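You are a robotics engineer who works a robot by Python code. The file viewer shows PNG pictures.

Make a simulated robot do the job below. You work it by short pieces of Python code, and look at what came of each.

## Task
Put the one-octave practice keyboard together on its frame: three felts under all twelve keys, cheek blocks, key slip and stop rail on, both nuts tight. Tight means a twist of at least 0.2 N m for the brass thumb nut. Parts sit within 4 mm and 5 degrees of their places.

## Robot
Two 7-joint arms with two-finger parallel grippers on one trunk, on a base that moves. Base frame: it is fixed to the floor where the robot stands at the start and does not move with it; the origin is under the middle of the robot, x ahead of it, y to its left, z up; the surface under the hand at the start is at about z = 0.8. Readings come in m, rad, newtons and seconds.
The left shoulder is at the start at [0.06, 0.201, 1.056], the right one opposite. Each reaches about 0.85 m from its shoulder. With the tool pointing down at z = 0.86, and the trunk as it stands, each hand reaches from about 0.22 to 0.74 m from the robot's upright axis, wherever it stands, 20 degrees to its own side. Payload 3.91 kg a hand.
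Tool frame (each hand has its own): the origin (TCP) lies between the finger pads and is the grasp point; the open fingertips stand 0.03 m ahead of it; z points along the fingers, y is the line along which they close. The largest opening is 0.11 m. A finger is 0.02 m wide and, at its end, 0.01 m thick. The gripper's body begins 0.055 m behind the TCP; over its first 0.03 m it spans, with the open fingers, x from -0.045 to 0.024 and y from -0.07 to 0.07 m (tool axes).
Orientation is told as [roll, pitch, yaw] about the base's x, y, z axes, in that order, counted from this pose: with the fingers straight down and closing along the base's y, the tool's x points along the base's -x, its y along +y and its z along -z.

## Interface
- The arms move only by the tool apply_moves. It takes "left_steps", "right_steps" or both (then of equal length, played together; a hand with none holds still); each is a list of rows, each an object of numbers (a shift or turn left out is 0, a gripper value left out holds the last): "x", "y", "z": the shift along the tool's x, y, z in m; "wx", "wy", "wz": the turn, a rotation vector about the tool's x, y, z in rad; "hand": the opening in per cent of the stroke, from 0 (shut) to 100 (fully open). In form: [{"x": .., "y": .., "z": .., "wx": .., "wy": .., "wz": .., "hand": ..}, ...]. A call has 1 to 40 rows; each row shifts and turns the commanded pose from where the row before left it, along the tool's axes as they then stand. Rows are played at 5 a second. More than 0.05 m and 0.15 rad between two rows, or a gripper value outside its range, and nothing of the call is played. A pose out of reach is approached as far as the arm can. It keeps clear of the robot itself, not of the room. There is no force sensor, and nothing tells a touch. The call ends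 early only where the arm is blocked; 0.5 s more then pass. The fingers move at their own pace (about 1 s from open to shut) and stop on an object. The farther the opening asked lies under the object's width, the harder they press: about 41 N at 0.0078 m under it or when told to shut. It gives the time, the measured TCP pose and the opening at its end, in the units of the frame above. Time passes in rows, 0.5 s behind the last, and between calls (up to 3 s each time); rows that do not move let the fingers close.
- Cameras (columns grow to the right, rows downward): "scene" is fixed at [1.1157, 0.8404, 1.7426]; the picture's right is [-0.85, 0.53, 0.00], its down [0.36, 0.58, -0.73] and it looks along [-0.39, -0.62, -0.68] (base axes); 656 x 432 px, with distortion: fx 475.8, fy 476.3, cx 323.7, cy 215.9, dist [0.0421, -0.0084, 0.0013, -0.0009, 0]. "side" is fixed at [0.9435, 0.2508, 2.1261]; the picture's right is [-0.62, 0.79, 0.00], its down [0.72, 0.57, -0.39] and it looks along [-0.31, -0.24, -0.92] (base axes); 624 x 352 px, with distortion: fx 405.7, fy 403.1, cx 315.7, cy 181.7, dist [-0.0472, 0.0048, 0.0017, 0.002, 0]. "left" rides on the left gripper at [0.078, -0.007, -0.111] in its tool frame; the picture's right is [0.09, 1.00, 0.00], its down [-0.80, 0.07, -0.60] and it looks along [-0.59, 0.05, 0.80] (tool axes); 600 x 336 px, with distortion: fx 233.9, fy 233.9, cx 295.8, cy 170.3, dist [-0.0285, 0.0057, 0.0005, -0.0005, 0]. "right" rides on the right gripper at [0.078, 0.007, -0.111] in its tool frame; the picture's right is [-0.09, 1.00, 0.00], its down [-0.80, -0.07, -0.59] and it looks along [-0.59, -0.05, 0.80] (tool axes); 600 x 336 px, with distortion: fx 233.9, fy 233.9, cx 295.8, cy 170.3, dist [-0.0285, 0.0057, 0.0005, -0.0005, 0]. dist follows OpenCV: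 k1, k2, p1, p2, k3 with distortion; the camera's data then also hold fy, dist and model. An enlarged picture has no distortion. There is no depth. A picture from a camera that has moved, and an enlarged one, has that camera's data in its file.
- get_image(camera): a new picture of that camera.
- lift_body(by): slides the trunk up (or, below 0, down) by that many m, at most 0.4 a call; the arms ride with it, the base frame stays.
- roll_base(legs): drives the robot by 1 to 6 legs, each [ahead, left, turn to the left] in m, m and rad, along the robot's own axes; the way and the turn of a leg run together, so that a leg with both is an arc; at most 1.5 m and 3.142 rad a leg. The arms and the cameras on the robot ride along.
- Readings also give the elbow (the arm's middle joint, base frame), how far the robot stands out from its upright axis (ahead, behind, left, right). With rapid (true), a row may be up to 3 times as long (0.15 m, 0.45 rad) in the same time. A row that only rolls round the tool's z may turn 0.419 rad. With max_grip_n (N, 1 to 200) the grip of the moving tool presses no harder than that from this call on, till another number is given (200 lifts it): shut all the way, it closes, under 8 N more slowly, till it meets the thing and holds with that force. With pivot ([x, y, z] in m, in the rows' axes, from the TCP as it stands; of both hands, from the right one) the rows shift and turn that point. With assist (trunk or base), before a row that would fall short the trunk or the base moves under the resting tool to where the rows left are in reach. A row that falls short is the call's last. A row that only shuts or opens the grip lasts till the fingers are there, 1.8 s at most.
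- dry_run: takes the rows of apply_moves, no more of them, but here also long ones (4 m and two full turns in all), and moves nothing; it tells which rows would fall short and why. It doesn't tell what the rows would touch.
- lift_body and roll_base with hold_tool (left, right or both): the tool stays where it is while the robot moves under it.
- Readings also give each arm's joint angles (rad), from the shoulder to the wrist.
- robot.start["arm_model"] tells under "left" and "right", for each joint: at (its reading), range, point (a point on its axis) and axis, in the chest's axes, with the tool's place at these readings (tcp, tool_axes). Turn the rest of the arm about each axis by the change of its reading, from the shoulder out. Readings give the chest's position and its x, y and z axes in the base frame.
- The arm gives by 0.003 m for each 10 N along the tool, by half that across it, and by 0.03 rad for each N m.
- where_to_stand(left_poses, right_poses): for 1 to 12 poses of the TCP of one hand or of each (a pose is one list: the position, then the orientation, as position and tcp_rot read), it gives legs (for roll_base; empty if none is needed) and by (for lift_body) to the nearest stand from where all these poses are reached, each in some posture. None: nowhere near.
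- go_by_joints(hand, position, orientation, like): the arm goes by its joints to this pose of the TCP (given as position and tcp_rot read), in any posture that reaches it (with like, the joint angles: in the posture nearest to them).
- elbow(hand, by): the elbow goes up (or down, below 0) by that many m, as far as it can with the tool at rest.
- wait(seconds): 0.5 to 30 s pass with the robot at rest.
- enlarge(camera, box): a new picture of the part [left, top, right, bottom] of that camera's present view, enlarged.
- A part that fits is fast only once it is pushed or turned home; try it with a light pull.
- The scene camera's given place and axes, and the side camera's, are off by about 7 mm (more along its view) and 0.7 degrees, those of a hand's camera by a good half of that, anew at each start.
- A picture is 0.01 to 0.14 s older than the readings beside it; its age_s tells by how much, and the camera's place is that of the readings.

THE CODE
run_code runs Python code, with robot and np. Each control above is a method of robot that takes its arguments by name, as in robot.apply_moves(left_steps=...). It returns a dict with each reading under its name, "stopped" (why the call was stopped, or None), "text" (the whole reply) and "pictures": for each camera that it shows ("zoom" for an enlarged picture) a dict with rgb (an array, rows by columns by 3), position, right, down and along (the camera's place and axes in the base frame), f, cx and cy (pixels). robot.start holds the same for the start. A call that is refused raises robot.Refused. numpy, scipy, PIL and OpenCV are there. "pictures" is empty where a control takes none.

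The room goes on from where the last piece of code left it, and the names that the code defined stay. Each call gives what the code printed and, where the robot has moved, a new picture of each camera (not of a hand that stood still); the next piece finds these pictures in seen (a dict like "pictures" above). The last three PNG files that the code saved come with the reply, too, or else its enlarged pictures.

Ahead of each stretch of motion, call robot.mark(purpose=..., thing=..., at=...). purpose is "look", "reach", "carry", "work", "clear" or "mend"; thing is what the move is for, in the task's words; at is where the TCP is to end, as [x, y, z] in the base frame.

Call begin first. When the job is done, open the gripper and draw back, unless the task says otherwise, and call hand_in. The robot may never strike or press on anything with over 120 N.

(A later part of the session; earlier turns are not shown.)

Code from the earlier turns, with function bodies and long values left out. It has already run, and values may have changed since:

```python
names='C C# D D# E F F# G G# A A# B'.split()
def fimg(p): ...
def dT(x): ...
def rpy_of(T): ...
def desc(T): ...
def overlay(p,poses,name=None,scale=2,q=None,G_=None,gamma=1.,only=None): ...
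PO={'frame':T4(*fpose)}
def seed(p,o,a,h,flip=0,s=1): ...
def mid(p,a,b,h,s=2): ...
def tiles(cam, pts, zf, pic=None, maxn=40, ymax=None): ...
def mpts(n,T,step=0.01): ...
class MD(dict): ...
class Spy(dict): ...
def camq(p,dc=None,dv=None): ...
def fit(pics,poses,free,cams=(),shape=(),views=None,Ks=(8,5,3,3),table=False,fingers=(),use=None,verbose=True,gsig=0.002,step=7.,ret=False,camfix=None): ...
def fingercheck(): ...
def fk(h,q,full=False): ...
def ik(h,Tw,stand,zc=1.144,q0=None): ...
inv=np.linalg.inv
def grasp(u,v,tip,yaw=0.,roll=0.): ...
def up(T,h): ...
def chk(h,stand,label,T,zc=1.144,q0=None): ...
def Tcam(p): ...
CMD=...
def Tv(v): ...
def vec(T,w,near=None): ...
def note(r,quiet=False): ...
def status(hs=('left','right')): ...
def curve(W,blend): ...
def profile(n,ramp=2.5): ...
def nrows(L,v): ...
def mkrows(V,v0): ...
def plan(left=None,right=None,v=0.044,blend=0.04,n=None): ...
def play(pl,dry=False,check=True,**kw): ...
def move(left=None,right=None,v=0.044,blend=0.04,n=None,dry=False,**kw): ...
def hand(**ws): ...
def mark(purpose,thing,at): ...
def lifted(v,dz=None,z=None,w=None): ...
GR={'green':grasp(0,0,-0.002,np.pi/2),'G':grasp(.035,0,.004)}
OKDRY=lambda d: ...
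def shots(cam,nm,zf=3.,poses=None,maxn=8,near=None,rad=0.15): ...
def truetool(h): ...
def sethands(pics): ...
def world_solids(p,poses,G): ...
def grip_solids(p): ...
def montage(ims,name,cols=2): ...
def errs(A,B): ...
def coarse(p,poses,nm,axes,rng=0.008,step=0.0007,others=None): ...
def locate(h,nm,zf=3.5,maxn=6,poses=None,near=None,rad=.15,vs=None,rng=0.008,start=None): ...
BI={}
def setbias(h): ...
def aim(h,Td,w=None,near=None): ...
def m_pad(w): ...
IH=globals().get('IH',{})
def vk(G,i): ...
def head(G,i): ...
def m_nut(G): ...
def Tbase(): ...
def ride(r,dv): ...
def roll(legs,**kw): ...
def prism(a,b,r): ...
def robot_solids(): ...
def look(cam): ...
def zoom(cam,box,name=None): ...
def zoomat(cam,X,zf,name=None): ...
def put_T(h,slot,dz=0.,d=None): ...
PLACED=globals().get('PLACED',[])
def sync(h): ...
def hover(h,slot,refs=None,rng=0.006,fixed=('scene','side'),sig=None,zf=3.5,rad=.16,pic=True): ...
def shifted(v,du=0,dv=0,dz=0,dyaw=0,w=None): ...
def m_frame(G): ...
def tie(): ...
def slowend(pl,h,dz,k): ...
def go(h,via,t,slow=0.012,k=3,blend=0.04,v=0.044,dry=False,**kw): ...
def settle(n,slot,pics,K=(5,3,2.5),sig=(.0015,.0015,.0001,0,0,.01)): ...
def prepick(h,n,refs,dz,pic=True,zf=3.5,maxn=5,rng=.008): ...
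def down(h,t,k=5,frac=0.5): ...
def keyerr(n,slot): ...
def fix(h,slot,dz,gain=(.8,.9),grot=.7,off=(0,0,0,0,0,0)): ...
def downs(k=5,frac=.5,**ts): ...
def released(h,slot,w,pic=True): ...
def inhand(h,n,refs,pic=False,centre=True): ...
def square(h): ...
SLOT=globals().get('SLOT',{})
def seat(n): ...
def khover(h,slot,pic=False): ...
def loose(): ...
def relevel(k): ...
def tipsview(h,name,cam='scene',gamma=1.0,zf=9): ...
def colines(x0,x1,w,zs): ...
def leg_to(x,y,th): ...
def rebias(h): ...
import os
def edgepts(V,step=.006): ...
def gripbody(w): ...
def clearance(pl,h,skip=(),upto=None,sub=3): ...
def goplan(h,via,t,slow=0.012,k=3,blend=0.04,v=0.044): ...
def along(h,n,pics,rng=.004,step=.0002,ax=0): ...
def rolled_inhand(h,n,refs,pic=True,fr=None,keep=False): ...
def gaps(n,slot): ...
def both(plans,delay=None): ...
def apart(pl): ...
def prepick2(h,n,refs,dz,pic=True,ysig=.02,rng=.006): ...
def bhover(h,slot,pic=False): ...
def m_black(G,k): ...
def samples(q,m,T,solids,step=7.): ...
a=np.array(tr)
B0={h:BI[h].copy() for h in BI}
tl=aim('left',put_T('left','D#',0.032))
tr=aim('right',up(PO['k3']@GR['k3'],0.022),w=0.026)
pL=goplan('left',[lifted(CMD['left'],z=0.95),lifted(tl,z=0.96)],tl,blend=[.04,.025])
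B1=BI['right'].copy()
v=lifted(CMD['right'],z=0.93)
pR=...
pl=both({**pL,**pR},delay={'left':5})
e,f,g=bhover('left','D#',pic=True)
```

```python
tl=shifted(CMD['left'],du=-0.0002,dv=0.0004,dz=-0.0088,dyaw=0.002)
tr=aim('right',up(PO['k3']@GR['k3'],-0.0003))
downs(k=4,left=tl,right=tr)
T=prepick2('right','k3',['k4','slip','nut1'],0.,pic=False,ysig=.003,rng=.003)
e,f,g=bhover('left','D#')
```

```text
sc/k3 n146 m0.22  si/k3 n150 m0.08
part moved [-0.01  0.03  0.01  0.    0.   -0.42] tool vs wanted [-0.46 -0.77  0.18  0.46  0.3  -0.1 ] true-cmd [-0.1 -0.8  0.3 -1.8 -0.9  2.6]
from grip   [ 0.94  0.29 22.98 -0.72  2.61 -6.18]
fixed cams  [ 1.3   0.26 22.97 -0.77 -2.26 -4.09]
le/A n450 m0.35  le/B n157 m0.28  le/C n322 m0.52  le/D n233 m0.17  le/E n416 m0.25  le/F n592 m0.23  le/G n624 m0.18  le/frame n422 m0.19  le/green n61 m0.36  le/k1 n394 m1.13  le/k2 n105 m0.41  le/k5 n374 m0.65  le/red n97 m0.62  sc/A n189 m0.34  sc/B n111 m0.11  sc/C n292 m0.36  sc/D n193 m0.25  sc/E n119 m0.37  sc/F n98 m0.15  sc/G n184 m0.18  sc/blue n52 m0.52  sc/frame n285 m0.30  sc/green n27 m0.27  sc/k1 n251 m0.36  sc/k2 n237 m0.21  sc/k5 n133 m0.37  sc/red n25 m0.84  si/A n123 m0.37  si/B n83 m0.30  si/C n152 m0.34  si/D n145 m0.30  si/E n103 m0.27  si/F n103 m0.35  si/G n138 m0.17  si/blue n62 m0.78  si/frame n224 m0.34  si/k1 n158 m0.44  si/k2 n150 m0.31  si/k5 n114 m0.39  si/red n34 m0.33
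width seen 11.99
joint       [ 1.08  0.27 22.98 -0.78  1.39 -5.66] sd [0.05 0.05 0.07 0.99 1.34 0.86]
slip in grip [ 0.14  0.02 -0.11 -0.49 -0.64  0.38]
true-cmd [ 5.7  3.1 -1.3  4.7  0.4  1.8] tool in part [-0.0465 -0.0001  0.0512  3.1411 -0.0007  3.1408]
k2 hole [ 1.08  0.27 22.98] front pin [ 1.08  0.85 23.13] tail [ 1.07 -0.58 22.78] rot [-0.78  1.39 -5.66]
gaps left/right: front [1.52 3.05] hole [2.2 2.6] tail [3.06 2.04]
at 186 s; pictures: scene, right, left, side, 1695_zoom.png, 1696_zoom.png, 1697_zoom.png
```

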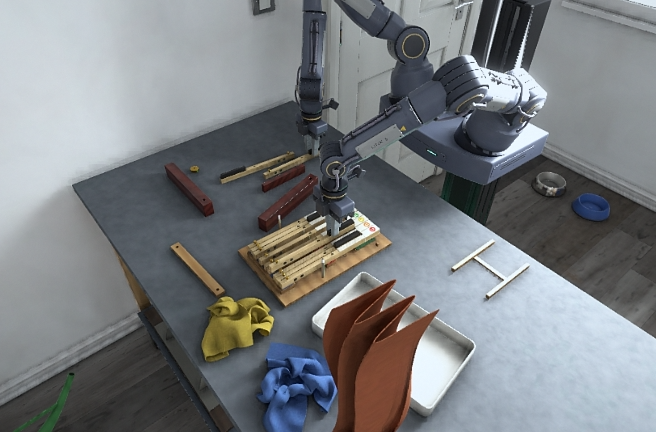

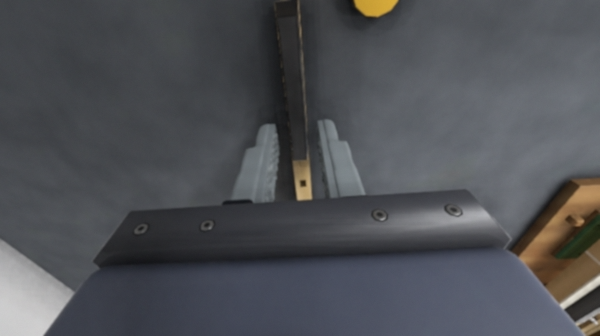

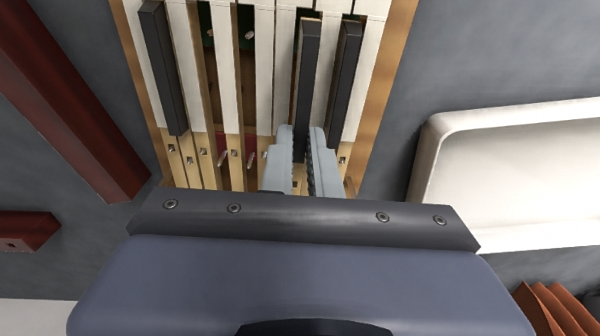

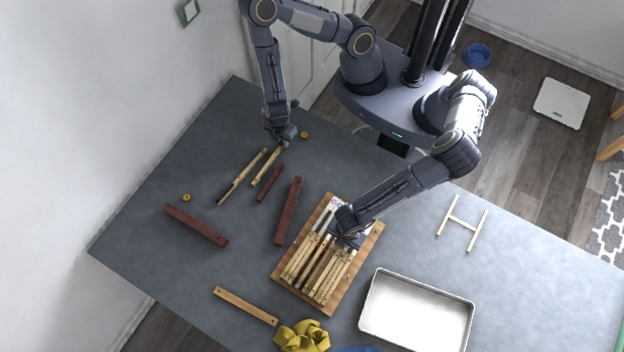

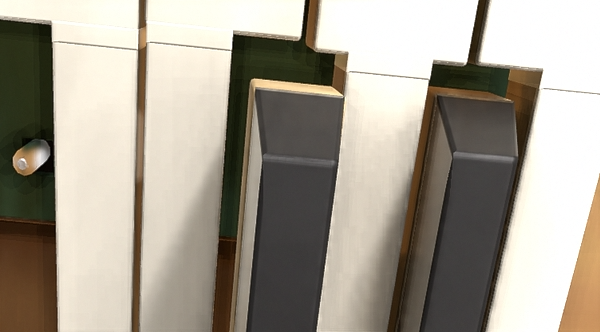

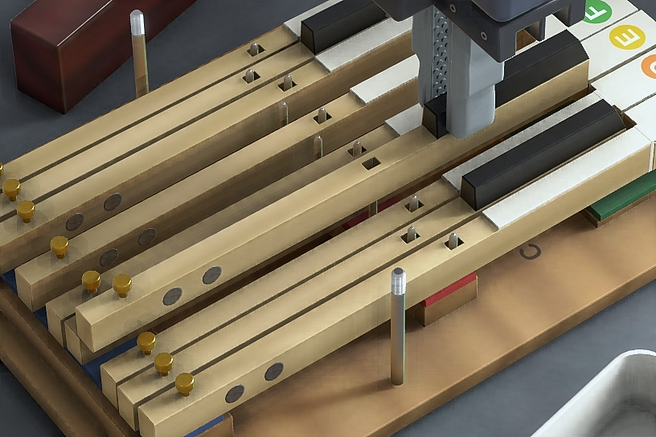

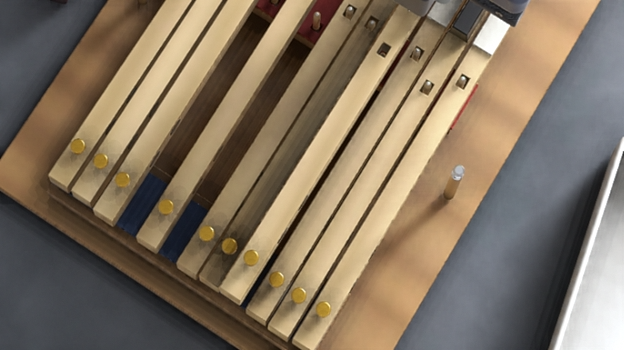

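```python
tl=shifted(CMD['left'],du=-0.0006,dv=-0.0003,dz=-0.0135,dyaw=0.002)
a=np.array(tl); a[2]=CMD['left'][2]-0.002
pl=plan(left=[a,tl],n=5,blend=.002); pl['right']=np.repeat(lifted(CMD['right'],0,w=0.)[None],5,0)
play(pl); status()
e,f,g=bhover('left','D#')
if abs(e[2]-9.5)<2 and abs(f[1])<1.1 and abs(f[0])<1.7 and abs(e[4])<16:
    tl=shifted(CMD['left'],du=-0.0003*np.sign(f[0])*(abs(f[0])>.8),dv=-f[1]*0.0004,dz=-(e[2]-0.3)*1e-3); move(left=[tl],n=3)
    e,f,g=bhover('left','D#')
rolled_inhand('right','k3',['k4','slip','nut1'],keep=True,fr=[.001,.001,.0003,.003,.003,.02]); square('right')
tipsview('left','a.png')
```

```text
left at [ 0.6257  0.115   0.8914  0.002  -0.      0.09    0.0098] minus cmd (mm,mrad) [ 5.2  2.4  0.1  7.  -1.7  1. ] q [-0.031, 1.134, 0.199, 1.253, -0.682, 0.929, 0.595] elbow [0.4045, 0.2367, 1.2845]
right at [ 0.4505 -0.289   0.8507  0.      0.      0.115   0.0097] minus cmd (mm,mrad) [ 1.1 -0.3  1.2 -1.3 -1.2  3.6] q [0.471, 0.775, 0.155, 2.075, -1.237, 0.461, 0.766] elbow [0.3573, -0.3946, 1.3339]
t 188.2 chest [0.0605, -0.0341, 1.1456] base [0.059, -0.0334, 0.081]
from grip   [ 0.26  0.16  9.29 -0.61  2.37 -6.15]
fixed cams  [ 0.38  0.2   9.45 -0.62 -2.24 -4.5 ]
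le/A n417 m0.31  le/B n143 m0.29  le/C n311 m0.46  le/D n355 m0.34  le/E n382 m0.21  le/F n585 m0.16  le/G n606 m0.23  le/frame n394 m0.24  le/green n53 m0.41  le/k1 n376 m1.16  le/k2 n113 m0.19  le/k5 n379 m0.67  le/red n107 m0.84  sc/A n209 m0.32  sc/B n137 m0.16  sc/C n259 m0.34  sc/D n150 m0.29  sc/E n89 m0.11  sc/F n156 m0.33  sc/G n176 m0.16  sc/blue n92 m0.45  sc/frame n324 m0.25  sc/k1 n206 m0.39  sc/k2 n170 m0.25  sc/k5 n148 m0.47  sc/red n19 m0.85  si/A n120 m0.24  si/B n82 m0.19  si/C n153 m0.47  si/D n139 m0.31  si/E n138 m0.34  si/F n100 m0.14  si/G n135 m0.10  si/blue n56 m0.59  si/frame n223 m0.42  si/k1 n155 m0.74  si/k2 n145 m0.17  si/k5 n113 m0.32  si/red n33 m0.52
width seen 12.00
joint       [ 0.28  0.17  9.47 -0.58  1.   -4.98] sd [0.05 0.05 0.07 0.99 1.45 0.85]
slip in grip [ 0.05  0.01  0.03 -0.2  -1.25  1.15]
true-cmd [ 5.5  3.3 -1.3  4.6  1.3 -0.7] tool in part [-0.0465 -0.      0.0512  3.1414 -0.002   3.1397]
k2 hole [0.28 0.17 9.47] front pin [0.28 0.68 9.57] tail [ 0.28 -0.58  9.32] rot [-0.58  1.   -4.98]
gaps left/right: front [1.84 2.8 ] hole [2.5  2.49] tail [3.33 2.11]
from grip   [ 0.17 -0.22  0.23 -0.91  0.33 -4.39]
fixed cams  [ 0.28 -0.37  0.18 -0.95 -3.64 -4.39]
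le/A n382 m0.25  le/B n147 m0.20  le/C n292 m0.49  le/D n440 m0.42  le/E n282 m0.18  le/F n590 m0.18  le/G n666 m0.25  le/frame n409 m0.33  le/green n44 m0.34  le/k1 n358 m1.07  le/k2 n110 m0.18  le/k5 n388 m0.74  le/red n121 m1.08  sc/A n204 m0.36  sc/B n125 m0.12  sc/C n259 m0.31  sc/D n148 m0.22  sc/E n147 m0.24  sc/F n154 m0.32  sc/G n172 m0.14  sc/blue n89 m0.47  sc/frame n327 m0.23  sc/k1 n193 m0.39  sc/k2 n165 m0.20  sc/k5 n135 m0.48  sc/red n17 m0.89  si/A n119 m0.35  si/B n80 m0.29  si/C n153 m0.37  si/D n139 m0.25  si/E n138 m0.38  si/F n98 m0.34  si/G n131 m0.18  si/blue n57 m0.72  si/frame n228 m0.30  si/k1 n154 m0.47  si/k2 n143 m0.13  si/k5 n110 m0.44  si/red n32 m0.23
width seen 11.93
joint       [ 0.15 -0.25  0.31 -1.    0.48 -6.21] sd [0.05 0.05 0.08 0.99 1.46 0.82]
slip in grip [-0.01 -0.   -0.11 -0.93  1.22 -2.06]
true-cmd [ 5.3  3.1 -1.3  4.9 -0.5  0.1] tool in part [-0.0466 -0.0002  0.0513  3.1407 -0.0007 -3.1415]
k2 hole [ 0.15 -0.25  0.31] front pin [0.15 0.39 0.36] tail [ 0.15 -1.18  0.24] rot [-1.    0.48 -6.21]
gaps left/right: front [1.96 2.66] hole [2.72 2.14] tail [3.66 1.51]
along 1.734723475976807e-18
ri/k3 n66 m0.28  ri/nut1 n29 m0.79  sc/k3 n143 m0.14  sc/k4 n205 m0.15  sc/slip n162 m0.15  si/k3 n151 m0.11  si/k4 n193 m0.12  si/nut1 n4 m0.57  si/slip n105 m0.15
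right k3 grip 0.0097 tool vs planned grasp [-0.7   0.27 -0.29 -0.51  2.92  5.72] true-cmd [-0.4  0.4  0.5 -1.6 -0.4  0.2] part [ 0.4931 -0.2834  0.7993 -0.0008 -0.0021  0.1173]
at 189 s; pictures: scene, right, left, side, c.png, a.png
```

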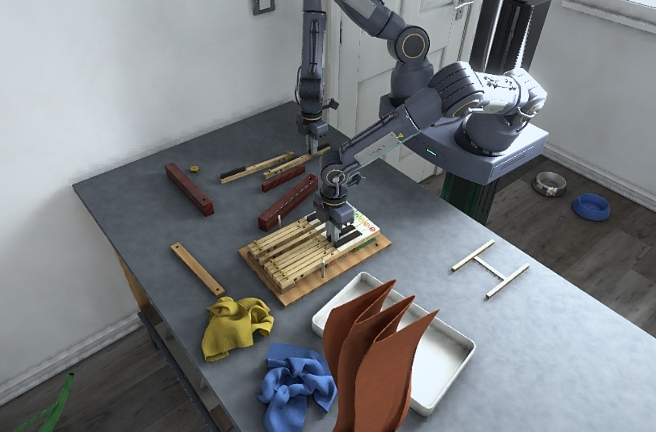

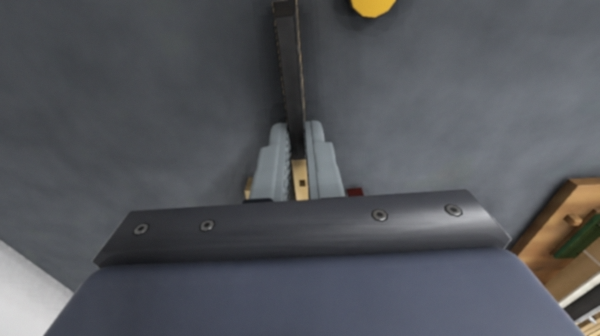

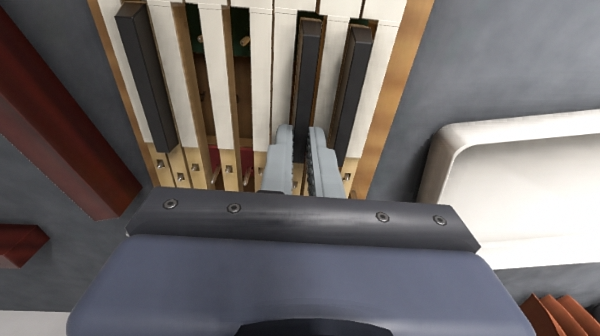

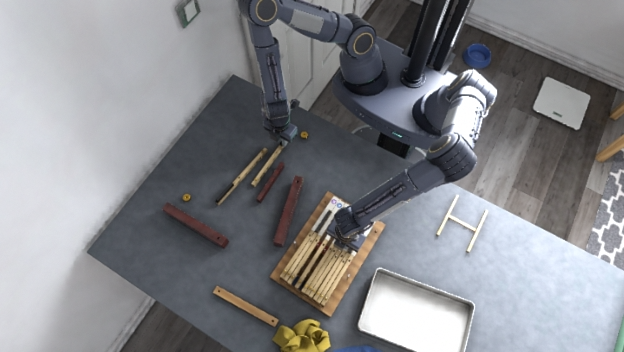

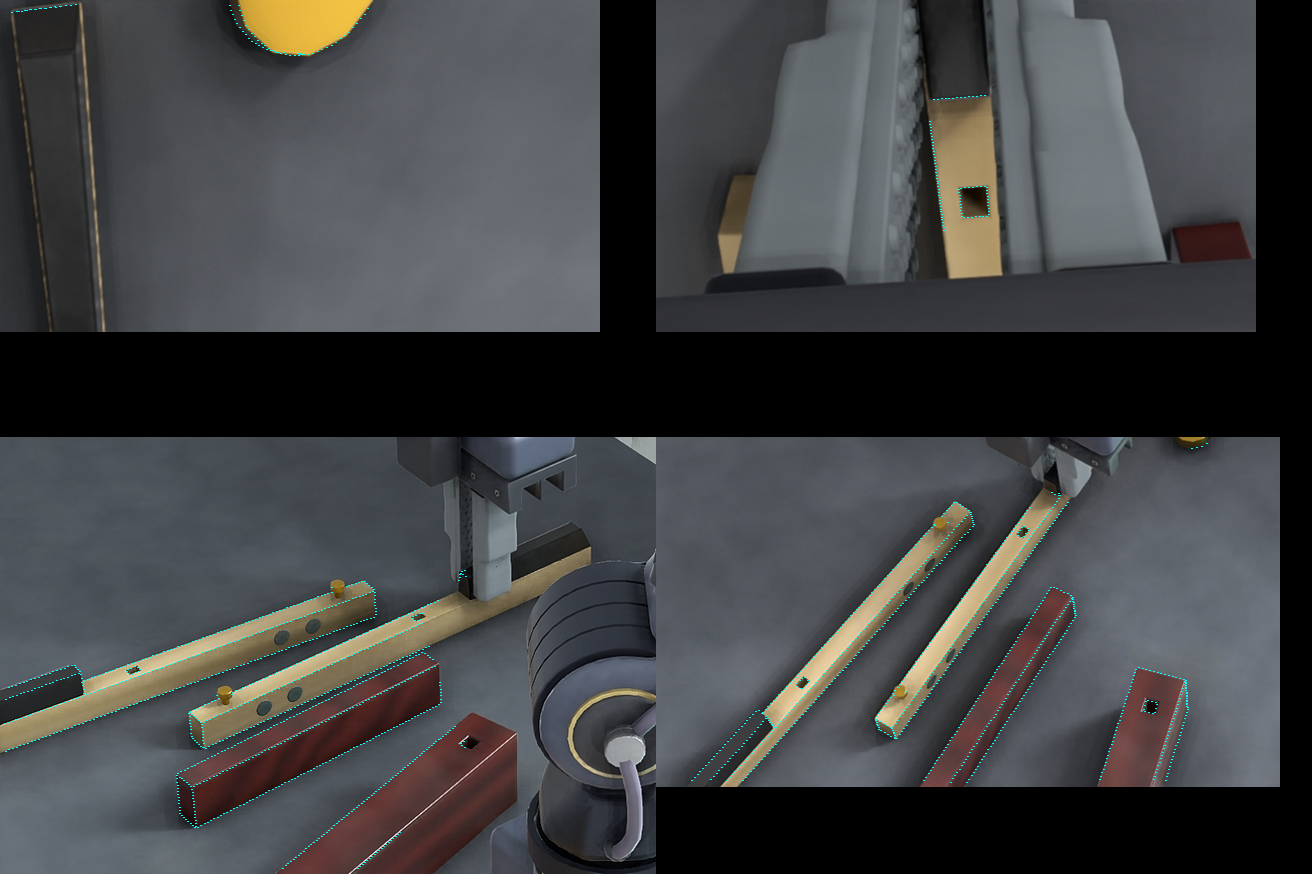

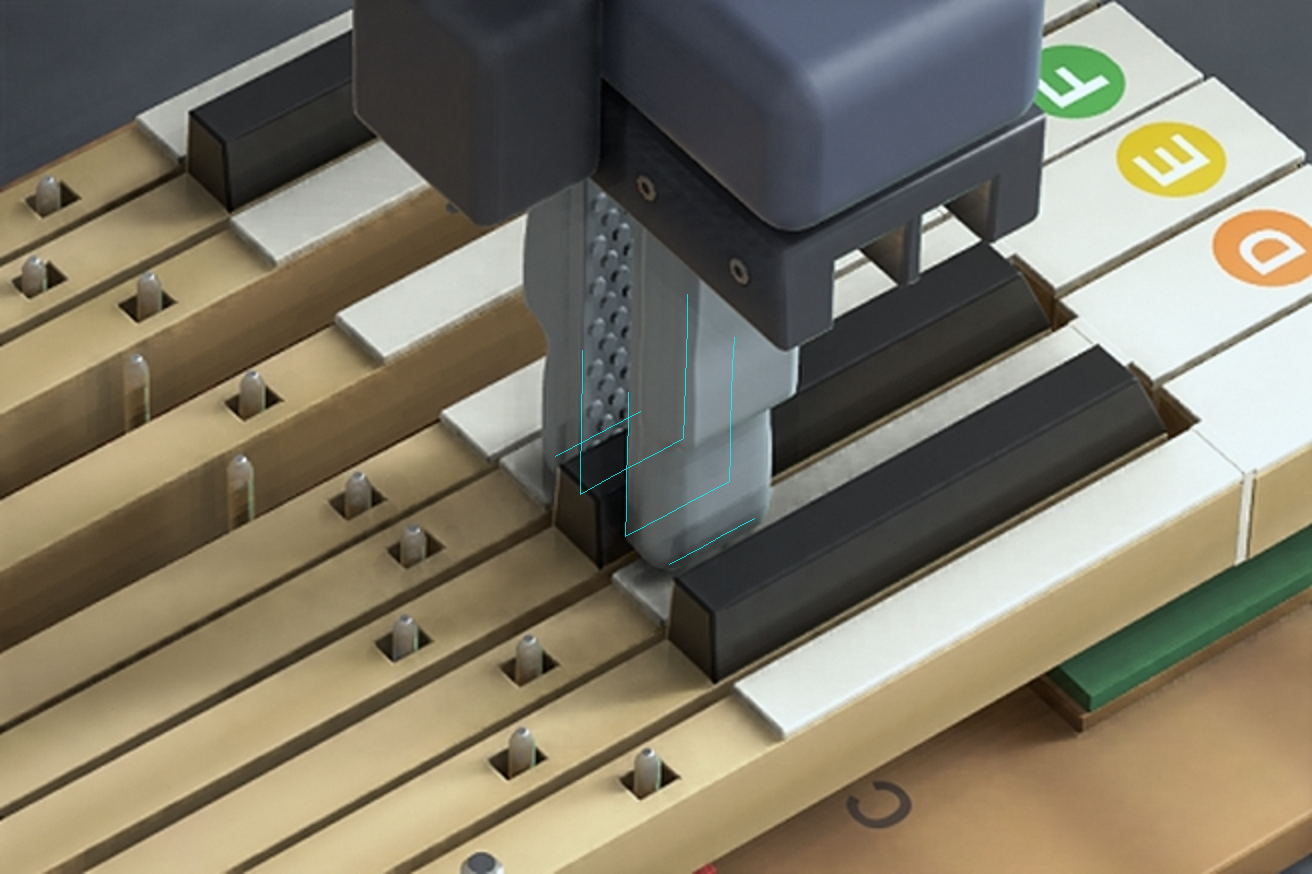

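```python
released('left','D#',0.016,pic=False); gaps('k2','D#')
BI['right']=np.array([-1.8,2.3,0.2,1.5,2.5,7.5])*1e-3
n_,D_=IH['right']; print(desc(inv(D_)))
IH['right']=(n_,inv(inv(D_)@dT(np.array([0,0,0,0,0,-0.003]))))
tr=aim('right',put_T('right','G#',0.032))
tl=lifted(CMD['left'],z=0.95); tl[:2]=[0.40,0.31]
pR=goplan('right',[lifted(CMD['right'],z=0.95),lifted(tr,z=0.96)],tr,blend=[.04,.025])
pL=plan(left=[lifted(CMD['left'],z=0.90),lifted(CMD['left'],z=0.94),tl],blend=[.01,.03])
pl=both({**pL,**pR}); apart(pl); clearance(pl,'right'); clearance(pl,'left')
mark('carry','black key G sharp',aim('right',put_T('right','G#',0)))
play(pl); status()
e,f,g=bhover('right','G#',pic=True)
```

```text
le/A n270 m0.22  le/B n64 m0.19  le/C n157 m0.39  le/D n352 m0.47  le/E n166 m0.22  le/F n307 m0.13  le/G n378 m0.24  le/frame n206 m0.35  le/green n37 m0.48  le/k1 n265 m0.95  le/k5 n237 m0.63  le/red n34 m0.80
left view [-2.44 -1.08  0.11  1.82  4.74 -1.54] sd [0.06 0.05 0.07 0.68 0.99 0.43] true-cmd [ 5.66  3.26 -2.36  6.33  2.44  0.11]
le/k2 n80 m0.21  sc/k2 n168 m0.28  si/k2 n143 m0.12
k2 hole [ 0.05 -0.4   0.32] front pin [0.05 0.14 0.66] tail [ 0.04 -1.19 -0.17] rot [-0.2   3.28 -5.31]
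gaps left/right: front [2.25 2.41] hole [2.86 2.03] tail [3.63 1.56]
[-0.0443  0.0003  0.0508 -3.1416 -0.0029  3.1359]
hands apart, least 0.187 at row 15
17 rows; gaps: part-table -0.8 @0.0; part-A 6.6 @17.0; part-G 7.0 @17.0; part-frame 9.6 @17.0; part-k5 14.4 @17.0; part-B 18.0 @17.0; part-F 18.0 @17.0; hand-table 20.1 @0.0; hand-k5 21.1 @17.0; part-nut1 25.9 @0.0; part-k4 28.7 @0.0; part-slip 29.0 @2.3
17 rows; gaps: hand-D 2.1 @0.0; hand-E 2.3 @0.0; hand-k2 2.5 @0.0; hand-F 3.1 @0.0; hand-k1 3.9 @0.0; hand-C 18.3 @0.0; hand-frame 20.2 @0.0; hand-red 22.4 @0.0; hand-G 23.0 @0.0
left at [0.4048 0.3121 0.9482 0.     0.     0.09   0.0158] minus cmd (mm,mrad) [ 4.8  2.1 -1.8  5.  -1.7  1. ] q [0.442, 0.454, 0.138, 2.079, -0.719, 0.618, 0.284] elbow [0.2228, 0.3476, 1.4085]
right at [ 0.6352  0.0486  0.9124 -0.004   0.      0.088   0.0097] minus cmd (mm,mrad) [-0.9  2.5  0.5 -2.5 -0.4  3. ] q [-0.201, 1.316, 0.412, 1.002, -0.819, 1.147, 0.791] elbow [0.4505, -0.1701, 1.2471]
t 194.5 chest [0.0618, -0.0328, 1.1443] base [0.059, -0.0334, 0.081]
from grip   [-0.76  0.09 31.08 -1.09  0.43 -3.83]
fixed cams  [-0.92  0.22 31.63 -1.13 -0.13 -4.35]
ri/A n96 m0.19  ri/B n122 m0.28  ri/C n159 m0.14  ri/D n221 m0.08  ri/E n421 m0.11  ri/F n456 m0.22  ri/G n286 m0.15  ri/frame n252 m0.40  ri/green n18 m0.59  ri/k1 n378 m0.24  ri/k2 n507 m0.62  ri/k3 n103 m0.22  ri/k5 n325 m0.36  ri/red n16 m0.49  sc/A n129 m0.52  sc/B n156 m0.40  sc/C n132 m0.32  sc/D n121 m0.31  sc/E n152 m0.20  sc/F n205 m0.27  sc/G n261 m0.17  sc/blue n30 m0.23  sc/frame n179 m0.31  sc/k1 n148 m0.43  sc/k2 n196 m0.38  sc/k3 n247 m0.25  sc/k5 n57 m0.35  sc/red n21 m0.89  si/A n61 m0.34  si/B n101 m0.37  si/C n133 m0.42  si/D n178 m0.12  si/E n139 m0.29  si/F n106 m0.22  si/G n157 m0.14  si/blue n34 m0.80  si/frame n213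 m0.34  si/k1 n193 m0.41  si/k2 n142 m0.12  si/k3 n132 m0.21  si/k5 n147 m0.26  si/red n35 m0.40
width seen 11.94
joint       [-1.05  0.29 31.71 -1.15  1.79 -5.63] sd [0.06 0.05 0.07 0.99 1.31 0.9 ]
slip in grip [-0.29  0.22  0.29  1.36  2.45 -1.81]
true-cmd [-2.6  2.6 -0.4 -1.   1.8  3.7] tool in part [-0.0441  0.0001  0.0504 -3.1402 -0.0005  3.1407]
k3 hole [-1.05  0.29 31.71] front pin [-1.05  0.86 31.89] tail [-1.05 -0.55 31.44] rot [-1.15  1.79 -5.63]
gaps left/right: front [0.15 2.29] hole [1.59 0.75] tail [ 3.38 -1.16]
at 194 s; pictures: scene, right, left, side, a.png, b.png
```

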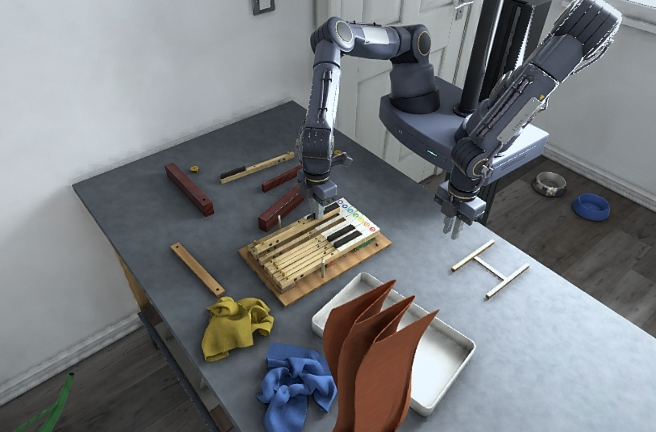

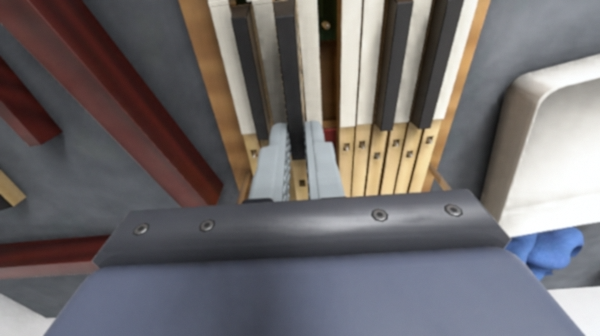

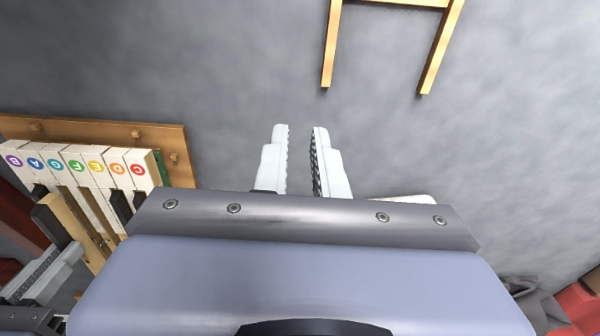

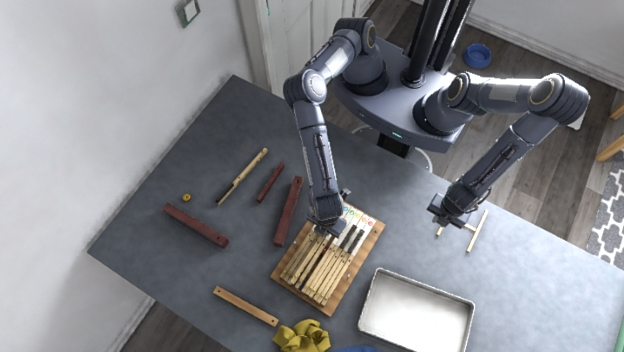

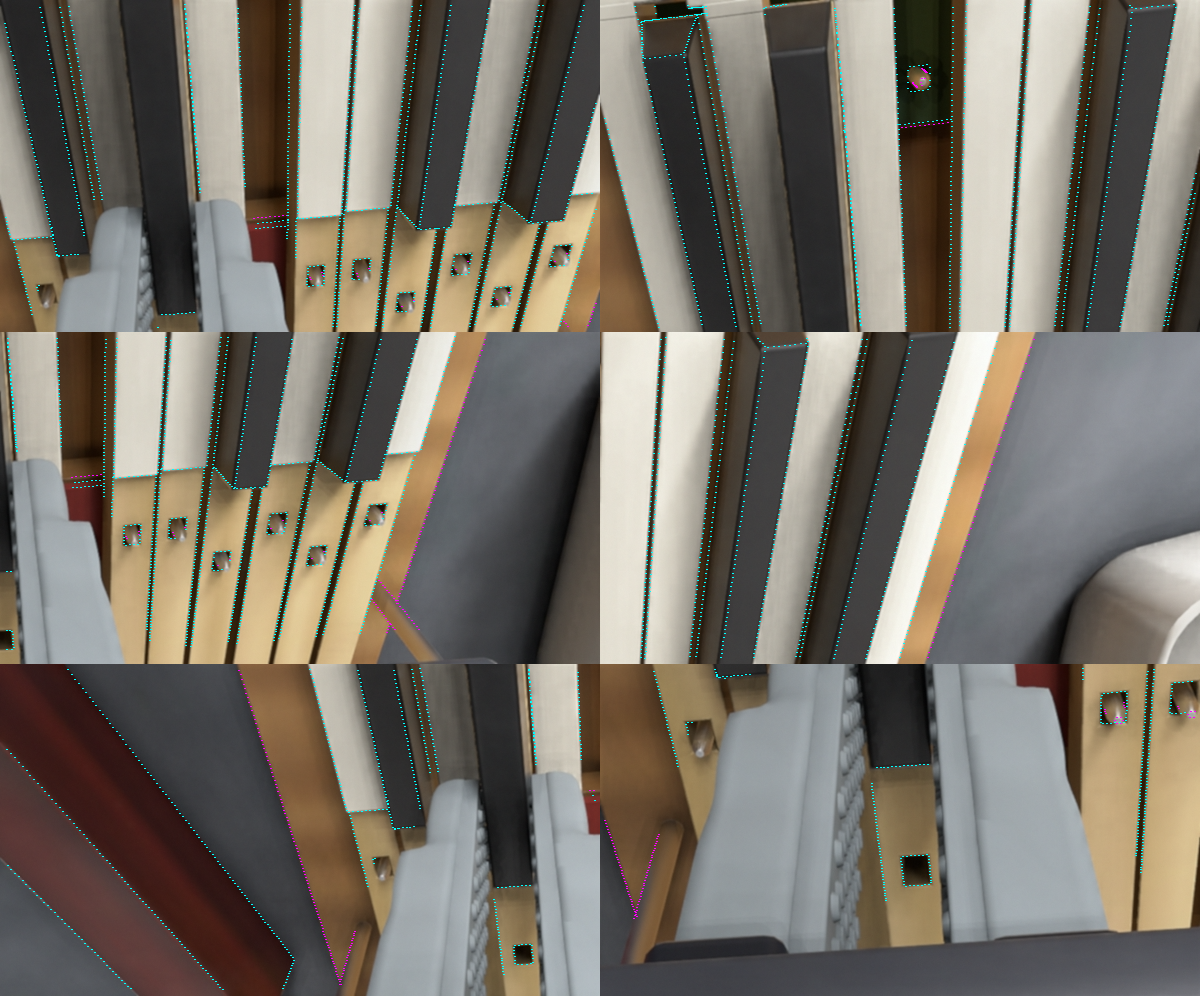

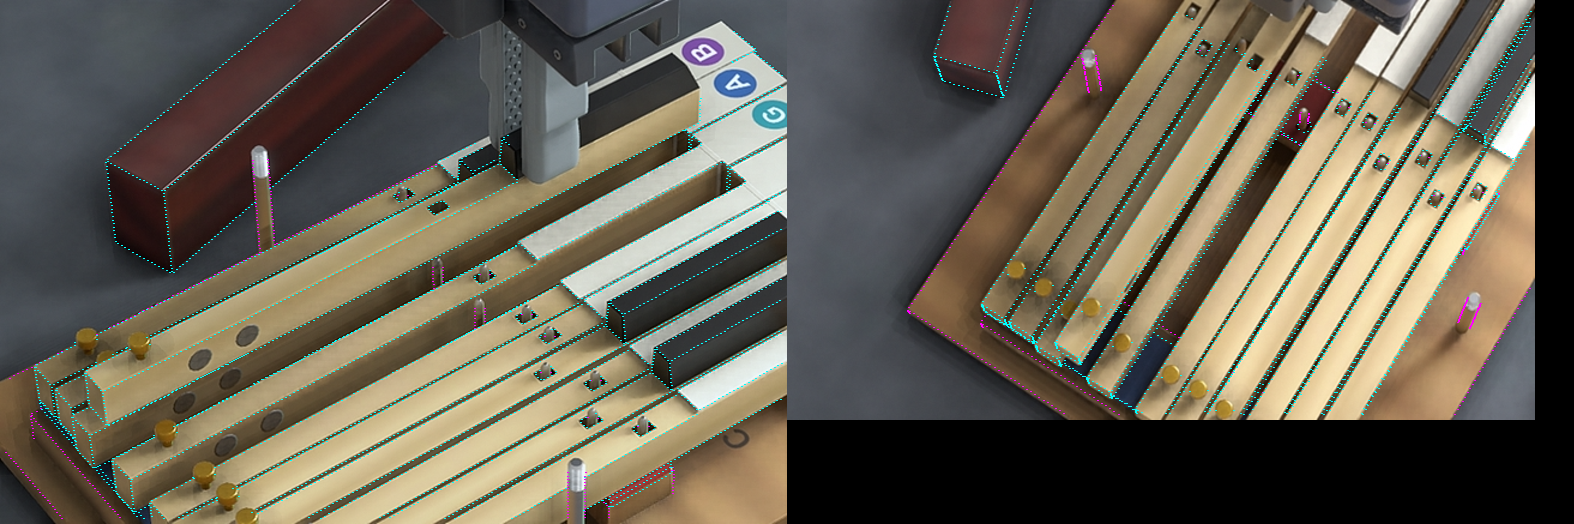

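```python
tr=shifted(CMD['right'],du=0.0012,dv=0.0,dz=-0.0098,dyaw=0.0095); down('right',tr,k=3,frac=.5)
e,f,g=bhover('right','G#')
```

```text
from grip   [ 0.69  0.41 20.93 -3.76  5.36  2.71]
fixed cams  [ 1.03  0.57 21.03 -3.74  3.85  3.92]
ri/A n112 m0.11  ri/B n157 m0.14  ri/C n100 m0.13  ri/D n122 m0.12  ri/E n312 m0.10  ri/F n386 m0.22  ri/G n211 m0.26  ri/frame n235 m0.17  ri/green n19 m0.58  ri/k1 n235 m0.30  ri/k2 n326 m0.24  ri/k3 n130 m0.10  ri/k5 n389 m0.46  ri/red n12 m0.54  sc/A n104 m0.45  sc/B n157 m0.24  sc/C n154 m0.15  sc/D n135 m0.13  sc/E n168 m0.31  sc/F n219 m0.39  sc/G n259 m0.23  sc/blue n42 m0.31  sc/frame n216 m0.28  sc/k1 n163 m0.45  sc/k2 n210 m0.42  sc/k3 n248 m0.22  sc/k5 n96 m0.38  sc/red n21 m0.91  si/A n58 m0.25  si/B n97 m0.14  si/C n139 m0.52  si/D n180 m0.36  si/E n143 m0.36  si/F n114 m0.13  si/G n149 m0.16  si/blue n32 m0.44  si/frame n213 m0.43  si/k1 n203 m0.65  si/k2 n131 m0.27  si/k3 n139 m0.22  si/k5 n143 m0.42  si/red n31 m0.52
width seen 12.10
joint       [ 1.04  0.49 20.88 -3.76  2.44  4.85] sd [0.04 0.04 0.06 0.99 1.12 0.82]
slip in grip [ 0.31 -0.02 -0.27  1.09 -2.33  1.9 ]
true-cmd [-1.9  2.6 -1.  -3.4  4.8  2.7] tool in part [-0.0443  0.0002  0.0508 -3.1405 -0.0028  3.1388]
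k3 hole [ 1.04  0.49 20.88] front pin [ 1.04 -0.   21.13] tail [ 1.04  1.22 20.51] rot [-3.76  2.44  4.85]
gaps left/right: front [1.13 1.28] hole [1.45 0.89] tail [1.85 0.4 ]
at 196 s; pictures: scene, right, side, 1768_zoom.png, 1770_zoom.png, 1772_zoom.png
```

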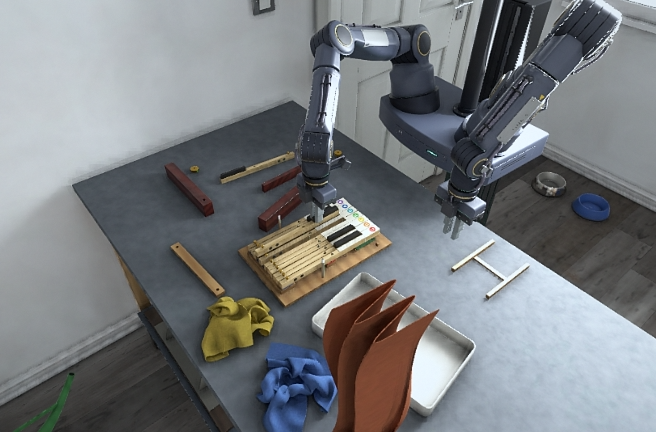

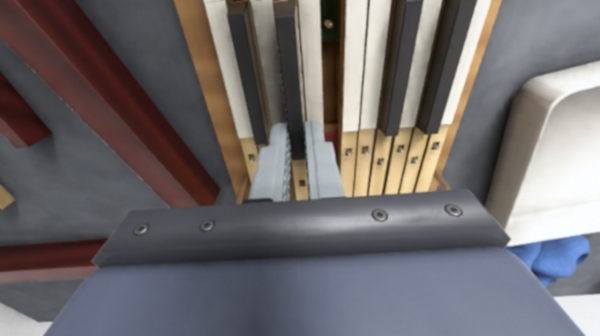

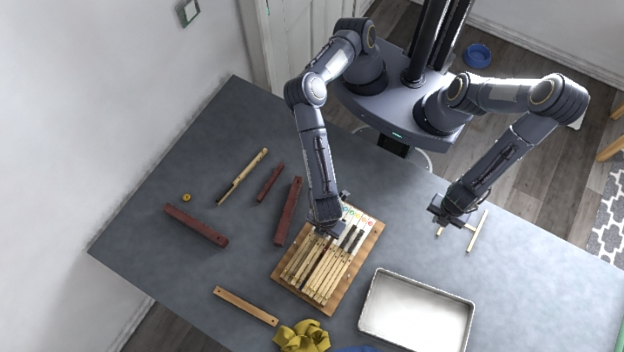

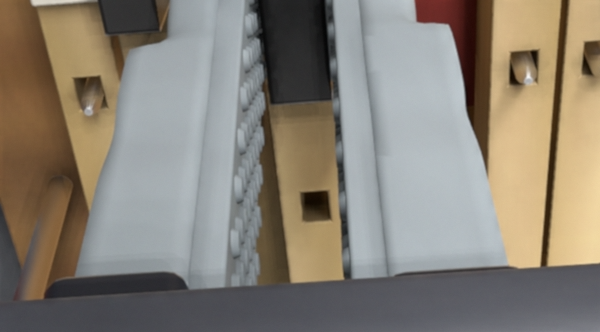

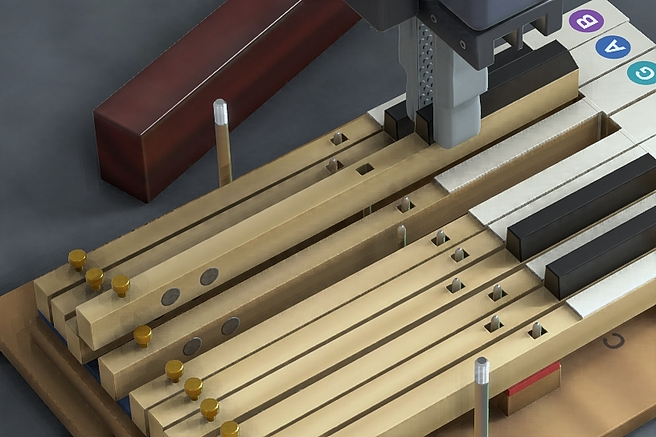

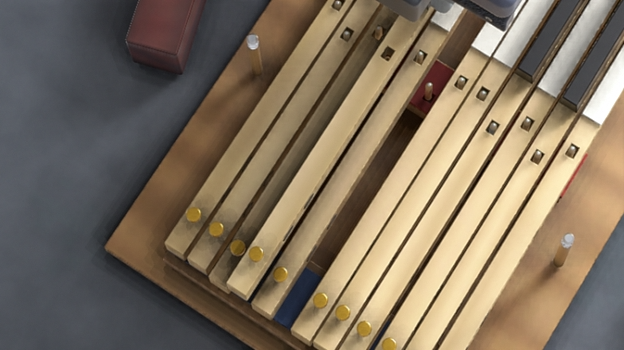

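```python
tr=shifted(CMD['right'],du=-0.0001,dv=0.0,dz=-0.0095,dyaw=0.0035)
a=np.array(tr); a[2]=CMD['right'][2]-0.0012
move(right=[a,tr],n=4,blend=.001)
e,f,g=bhover('right','G#')
if abs(e[2]-11.8)<2 and abs(f[1])<1.1 and abs(f[0])<1.7 and abs(e[4])<10:
    tr=shifted(CMD['right'],du=-0.0003*np.sign(f[0])*(abs(f[0])>.8),dv=-f[1]*0.0004,dz=-(e[2]-0.2)*1e-3); move(right=[tr],n=3)
    e,f,g=bhover('right','G#')
tipsview('right','a.png')
```

```text
from grip   [ 1.1   0.53 12.74  0.92 -0.09 12.45]
fixed cams  [ 0.78  0.34 12.81  0.86  0.94 10.19]
ri/A n212 m0.43  ri/B n174 m0.12  ri/C n102 m0.10  ri/D n115 m0.17  ri/E n307 m0.11  ri/F n486 m0.28  ri/G n340 m0.38  ri/frame n272 m0.26  ri/green n53 m0.57  ri/k1 n235 m0.31  ri/k2 n314 m0.20  ri/k3 n122 m0.16  ri/k5 n355 m0.46  sc/A n95 m0.19  sc/B n153 m0.18  sc/C n166 m0.26  sc/D n143 m0.21  sc/E n174 m0.21  sc/F n222 m0.28  sc/G n247 m0.24  sc/blue n45 m0.24  sc/frame n223 m0.27  sc/k1 n169 m0.31  sc/k2 n219 m0.36  sc/k3 n154 m0.25  sc/k5 n152 m0.25  sc/red n20 m0.91  si/A n57 m0.21  si/B n97 m0.34  si/C n139 m0.31  si/D n163 m0.15  si/E n146 m0.34  si/F n114 m0.33  si/G n148 m0.34  si/blue n27 m0.59  si/frame n218 m0.35  si/k1 n199 m0.37  si/k2 n132 m0.12  si/k3 n140 m0.19  si/k5 n141 m0.25  si/red n30 m0.34
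width seen 12.11
joint       [ 0.7   0.47 13.1   0.72  4.12  9.07] sd [0.05 0.04 0.07 0.99 1.3  0.91]
slip in grip [-0.45 -0.03  0.36 -0.39  3.79 -3.35]
true-cmd [-1.7  2.1  0.2  2.6  2.7  6.8] tool in part [-0.0441  0.      0.0502  3.1412  0.001  -3.1411]
k3 hole [ 0.7   0.47 13.1 ] front pin [ 0.7  -0.46 13.52] tail [ 0.69  1.83 12.48] rot [0.72 4.12 9.07]
gaps left/right: front [1.62 0.67] hole [1.47 0.98] tail [1.28 1.37]
from grip   [0.77 0.49 0.34 0.51 2.65 8.44]
fixed cams  [ 0.89  0.51  0.26  0.55 -0.81  7.98]
ri/A n324 m0.76  ri/B n140 m0.24  ri/C n97 m0.10  ri/D n108 m0.13  ri/E n290 m0.12  ri/F n511 m0.33  ri/G n345 m0.33  ri/frame n264 m0.21  ri/green n40 m0.60  ri/k1 n238 m0.40  ri/k2 n349 m0.24  ri/k3 n112 m0.25  ri/k5 n348 m0.46  sc/A n139 m0.46  sc/B n144 m0.19  sc/C n152 m0.20  sc/D n148 m0.19  sc/E n164 m0.32  sc/F n184 m0.36  sc/G n188 m0.22  sc/blue n46 m0.43  sc/frame n265 m0.30  sc/k1 n149 m0.18  sc/k2 n194 m0.33  sc/k3 n151 m0.13  sc/k5 n146 m0.34  sc/red n20 m0.84  si/A n96 m0.24  si/B n95 m0.28  si/C n142 m0.41  si/D n163 m0.14  si/E n145 m0.27  si/F n111 m0.22  si/G n144 m0.13  si/blue n26 m0.44  si/frame n216 m0.43  si/k1 n200 m0.53  si/k2 n129 m0.20  si/k3 n99 m0.05  si/k5 n135 m0.33  si/red n30 m0.34
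width seen 11.91
joint       [0.86 0.57 0.37 0.57 0.92 7.33] sd [0.05 0.05 0.07 1.   1.34 0.96]
slip in grip [ 0.05  0.08  0.01 -0.18 -1.76 -1.15]
true-cmd [-1.7  1.9  0.3  2.3  1.3  6.2] tool in part [-0.044  -0.0001  0.0503  3.1414 -0.0008 -3.1399]
k3 hole [0.86 0.57 0.37] front pin [ 0.86 -0.18  0.46] tail [0.86 1.67 0.23] rot [0.57 0.92 7.33]
gaps left/right: front [1.49 1.24] hole [1.44 1.28] tail [1.38 1.32]
at 197 s; pictures: scene, right, side, a.png
```

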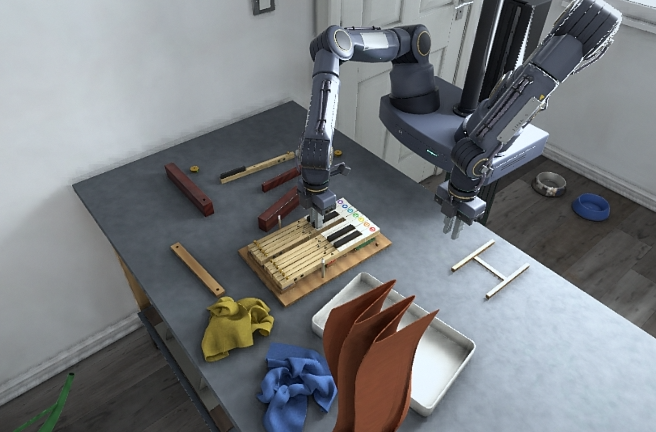

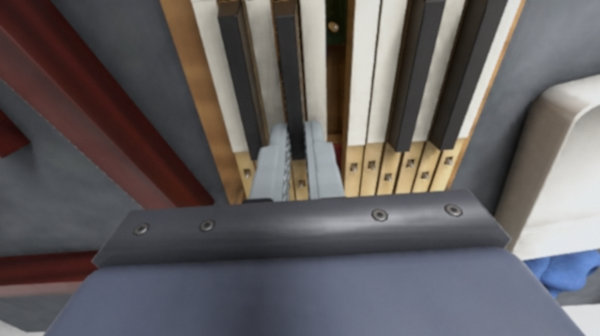

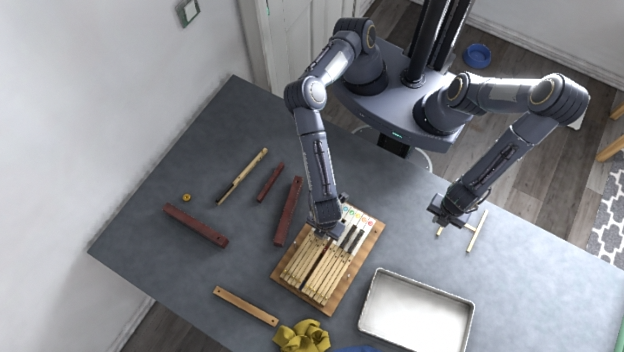

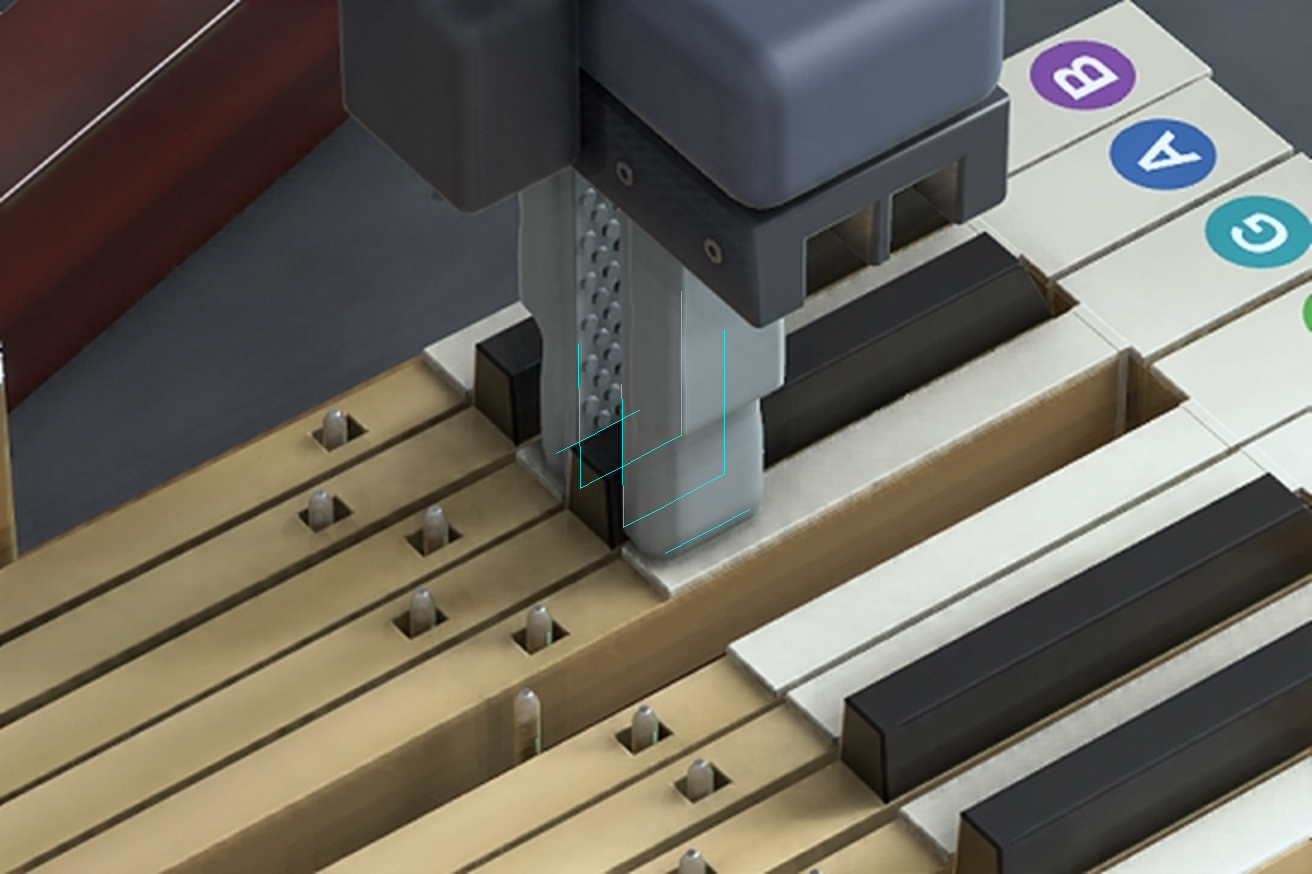

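```python
released('right','G#',0.015,pic=False)
def survey(pic='a.png'):
    ks=[k for k in PLACED if SLOT.get(k) in names]; T=shots('scene',ks,6,maxn=4)+shots('side',ks,6,maxn=4)
    fit(T,PO,{k:[.0004,.0004,.0001,0,.001,.003] for k in ks},Ks=(3,2,1.5),use=ks+['frame'],verbose=False)
    for k in sorted(ks,key=lambda k:names.index(SLOT[k])): print(SLOT[k],end=' '); keyerr(k,SLOT[k])
    if pic: montage([overlay(p,PO,scale=1.2) for p in T],pic)
survey()
old=PO['k4'].copy(); PO['k4']=PO['frame']@seat('F#'); gaps('k4','F#'); PO['k4']=old
```

```text
ri/A n291 m0.63  ri/B n56 m0.24  ri/C n78 m0.22  ri/D n106 m0.14  ri/E n259 m0.12  ri/F n262 m0.23  ri/G n264 m0.39  ri/frame n158 m0.14  ri/green n19 m0.57  ri/k1 n218 m0.28  ri/k2 n335 m0.23  ri/k5 n201 m0.44
right view [-1.67  1.72  0.27 -2.68  0.63  3.4 ] sd [0.07 0.05 0.08 0.6  1.09 0.49] true-cmd [-1.35  2.12  0.18  0.72  2.64  6.28]
ri/k3 n139 m0.26  sc/k3 n153 m0.19  si/k3 n99 m0.23
k3 hole [1.19 0.65 0.21] front pin [ 1.19 -0.12  0.28] tail [1.18 1.77 0.11] rot [0.17 0.69 7.48]
C C hole [0.08 0.58 0.21] front pin [0.08 0.65 0.21] tail [0.08 0.51 0.22] rot [-0.06 -0.01 -0.48]
C# k1 hole [0.93 0.32 0.36] front pin [0.93 0.56 0.65] tail [ 0.92 -0.03 -0.07] rot [-0.33  2.88 -2.34]
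D D hole [0.35 0.59 0.31] front pin [0.35 0.54 0.36] tail [0.35 0.64 0.27] rot [-0.54  0.3   0.33]
D# k2 hole [ 0.16 -0.37  0.35] front pin [0.16 0.09 0.66] tail [ 0.16 -1.04 -0.11] rot [-0.2   3.09 -4.48]
E E hole [-0.69 -0.32  0.26] front pin [-0.69 -0.02  0.35] tail [-0.69 -0.65  0.17] rot [-1.14  0.62 -2.18]
F F hole [ 0.3  -0.08  0.18] front pin [0.3  0.09 0.28] tail [ 0.3  -0.27  0.07] rot [ 0.    0.72 -1.27]
G G hole [0.34 0.61 0.06] front pin [ 0.34 -0.25  0.07] tail [0.33 1.54 0.04] rot [0.53 0.1  6.21]
G# k3 hole [1.2  0.55 0.23] front pin [ 1.21 -0.26  0.32] tail [1.2  1.74 0.11] rot [0.17 0.83 7.91]
A A hole [0.94 0.48 0.33] front pin [ 0.95 -0.46  0.31] tail [0.94 1.51 0.36] rot [-0.19 -0.19  6.85]
A# k5 hole [-0.82 -0.25  0.14] front pin [-0.82 -0.5   0.13] tail [-0.82  0.11  0.15] rot [ 0.26 -0.07  2.43]
B B hole [-0.78 -0.42  0.31] front pin [-0.78  0.12  0.36] tail [-0.79 -1.02  0.26] rot [ 0.03  0.37 -3.94]
gaps left/right: front [1.32 1.33] hole [1.17 0.59] tail [ 0.99 -0.33]
at 198 s; pictures: scene, right, side
```

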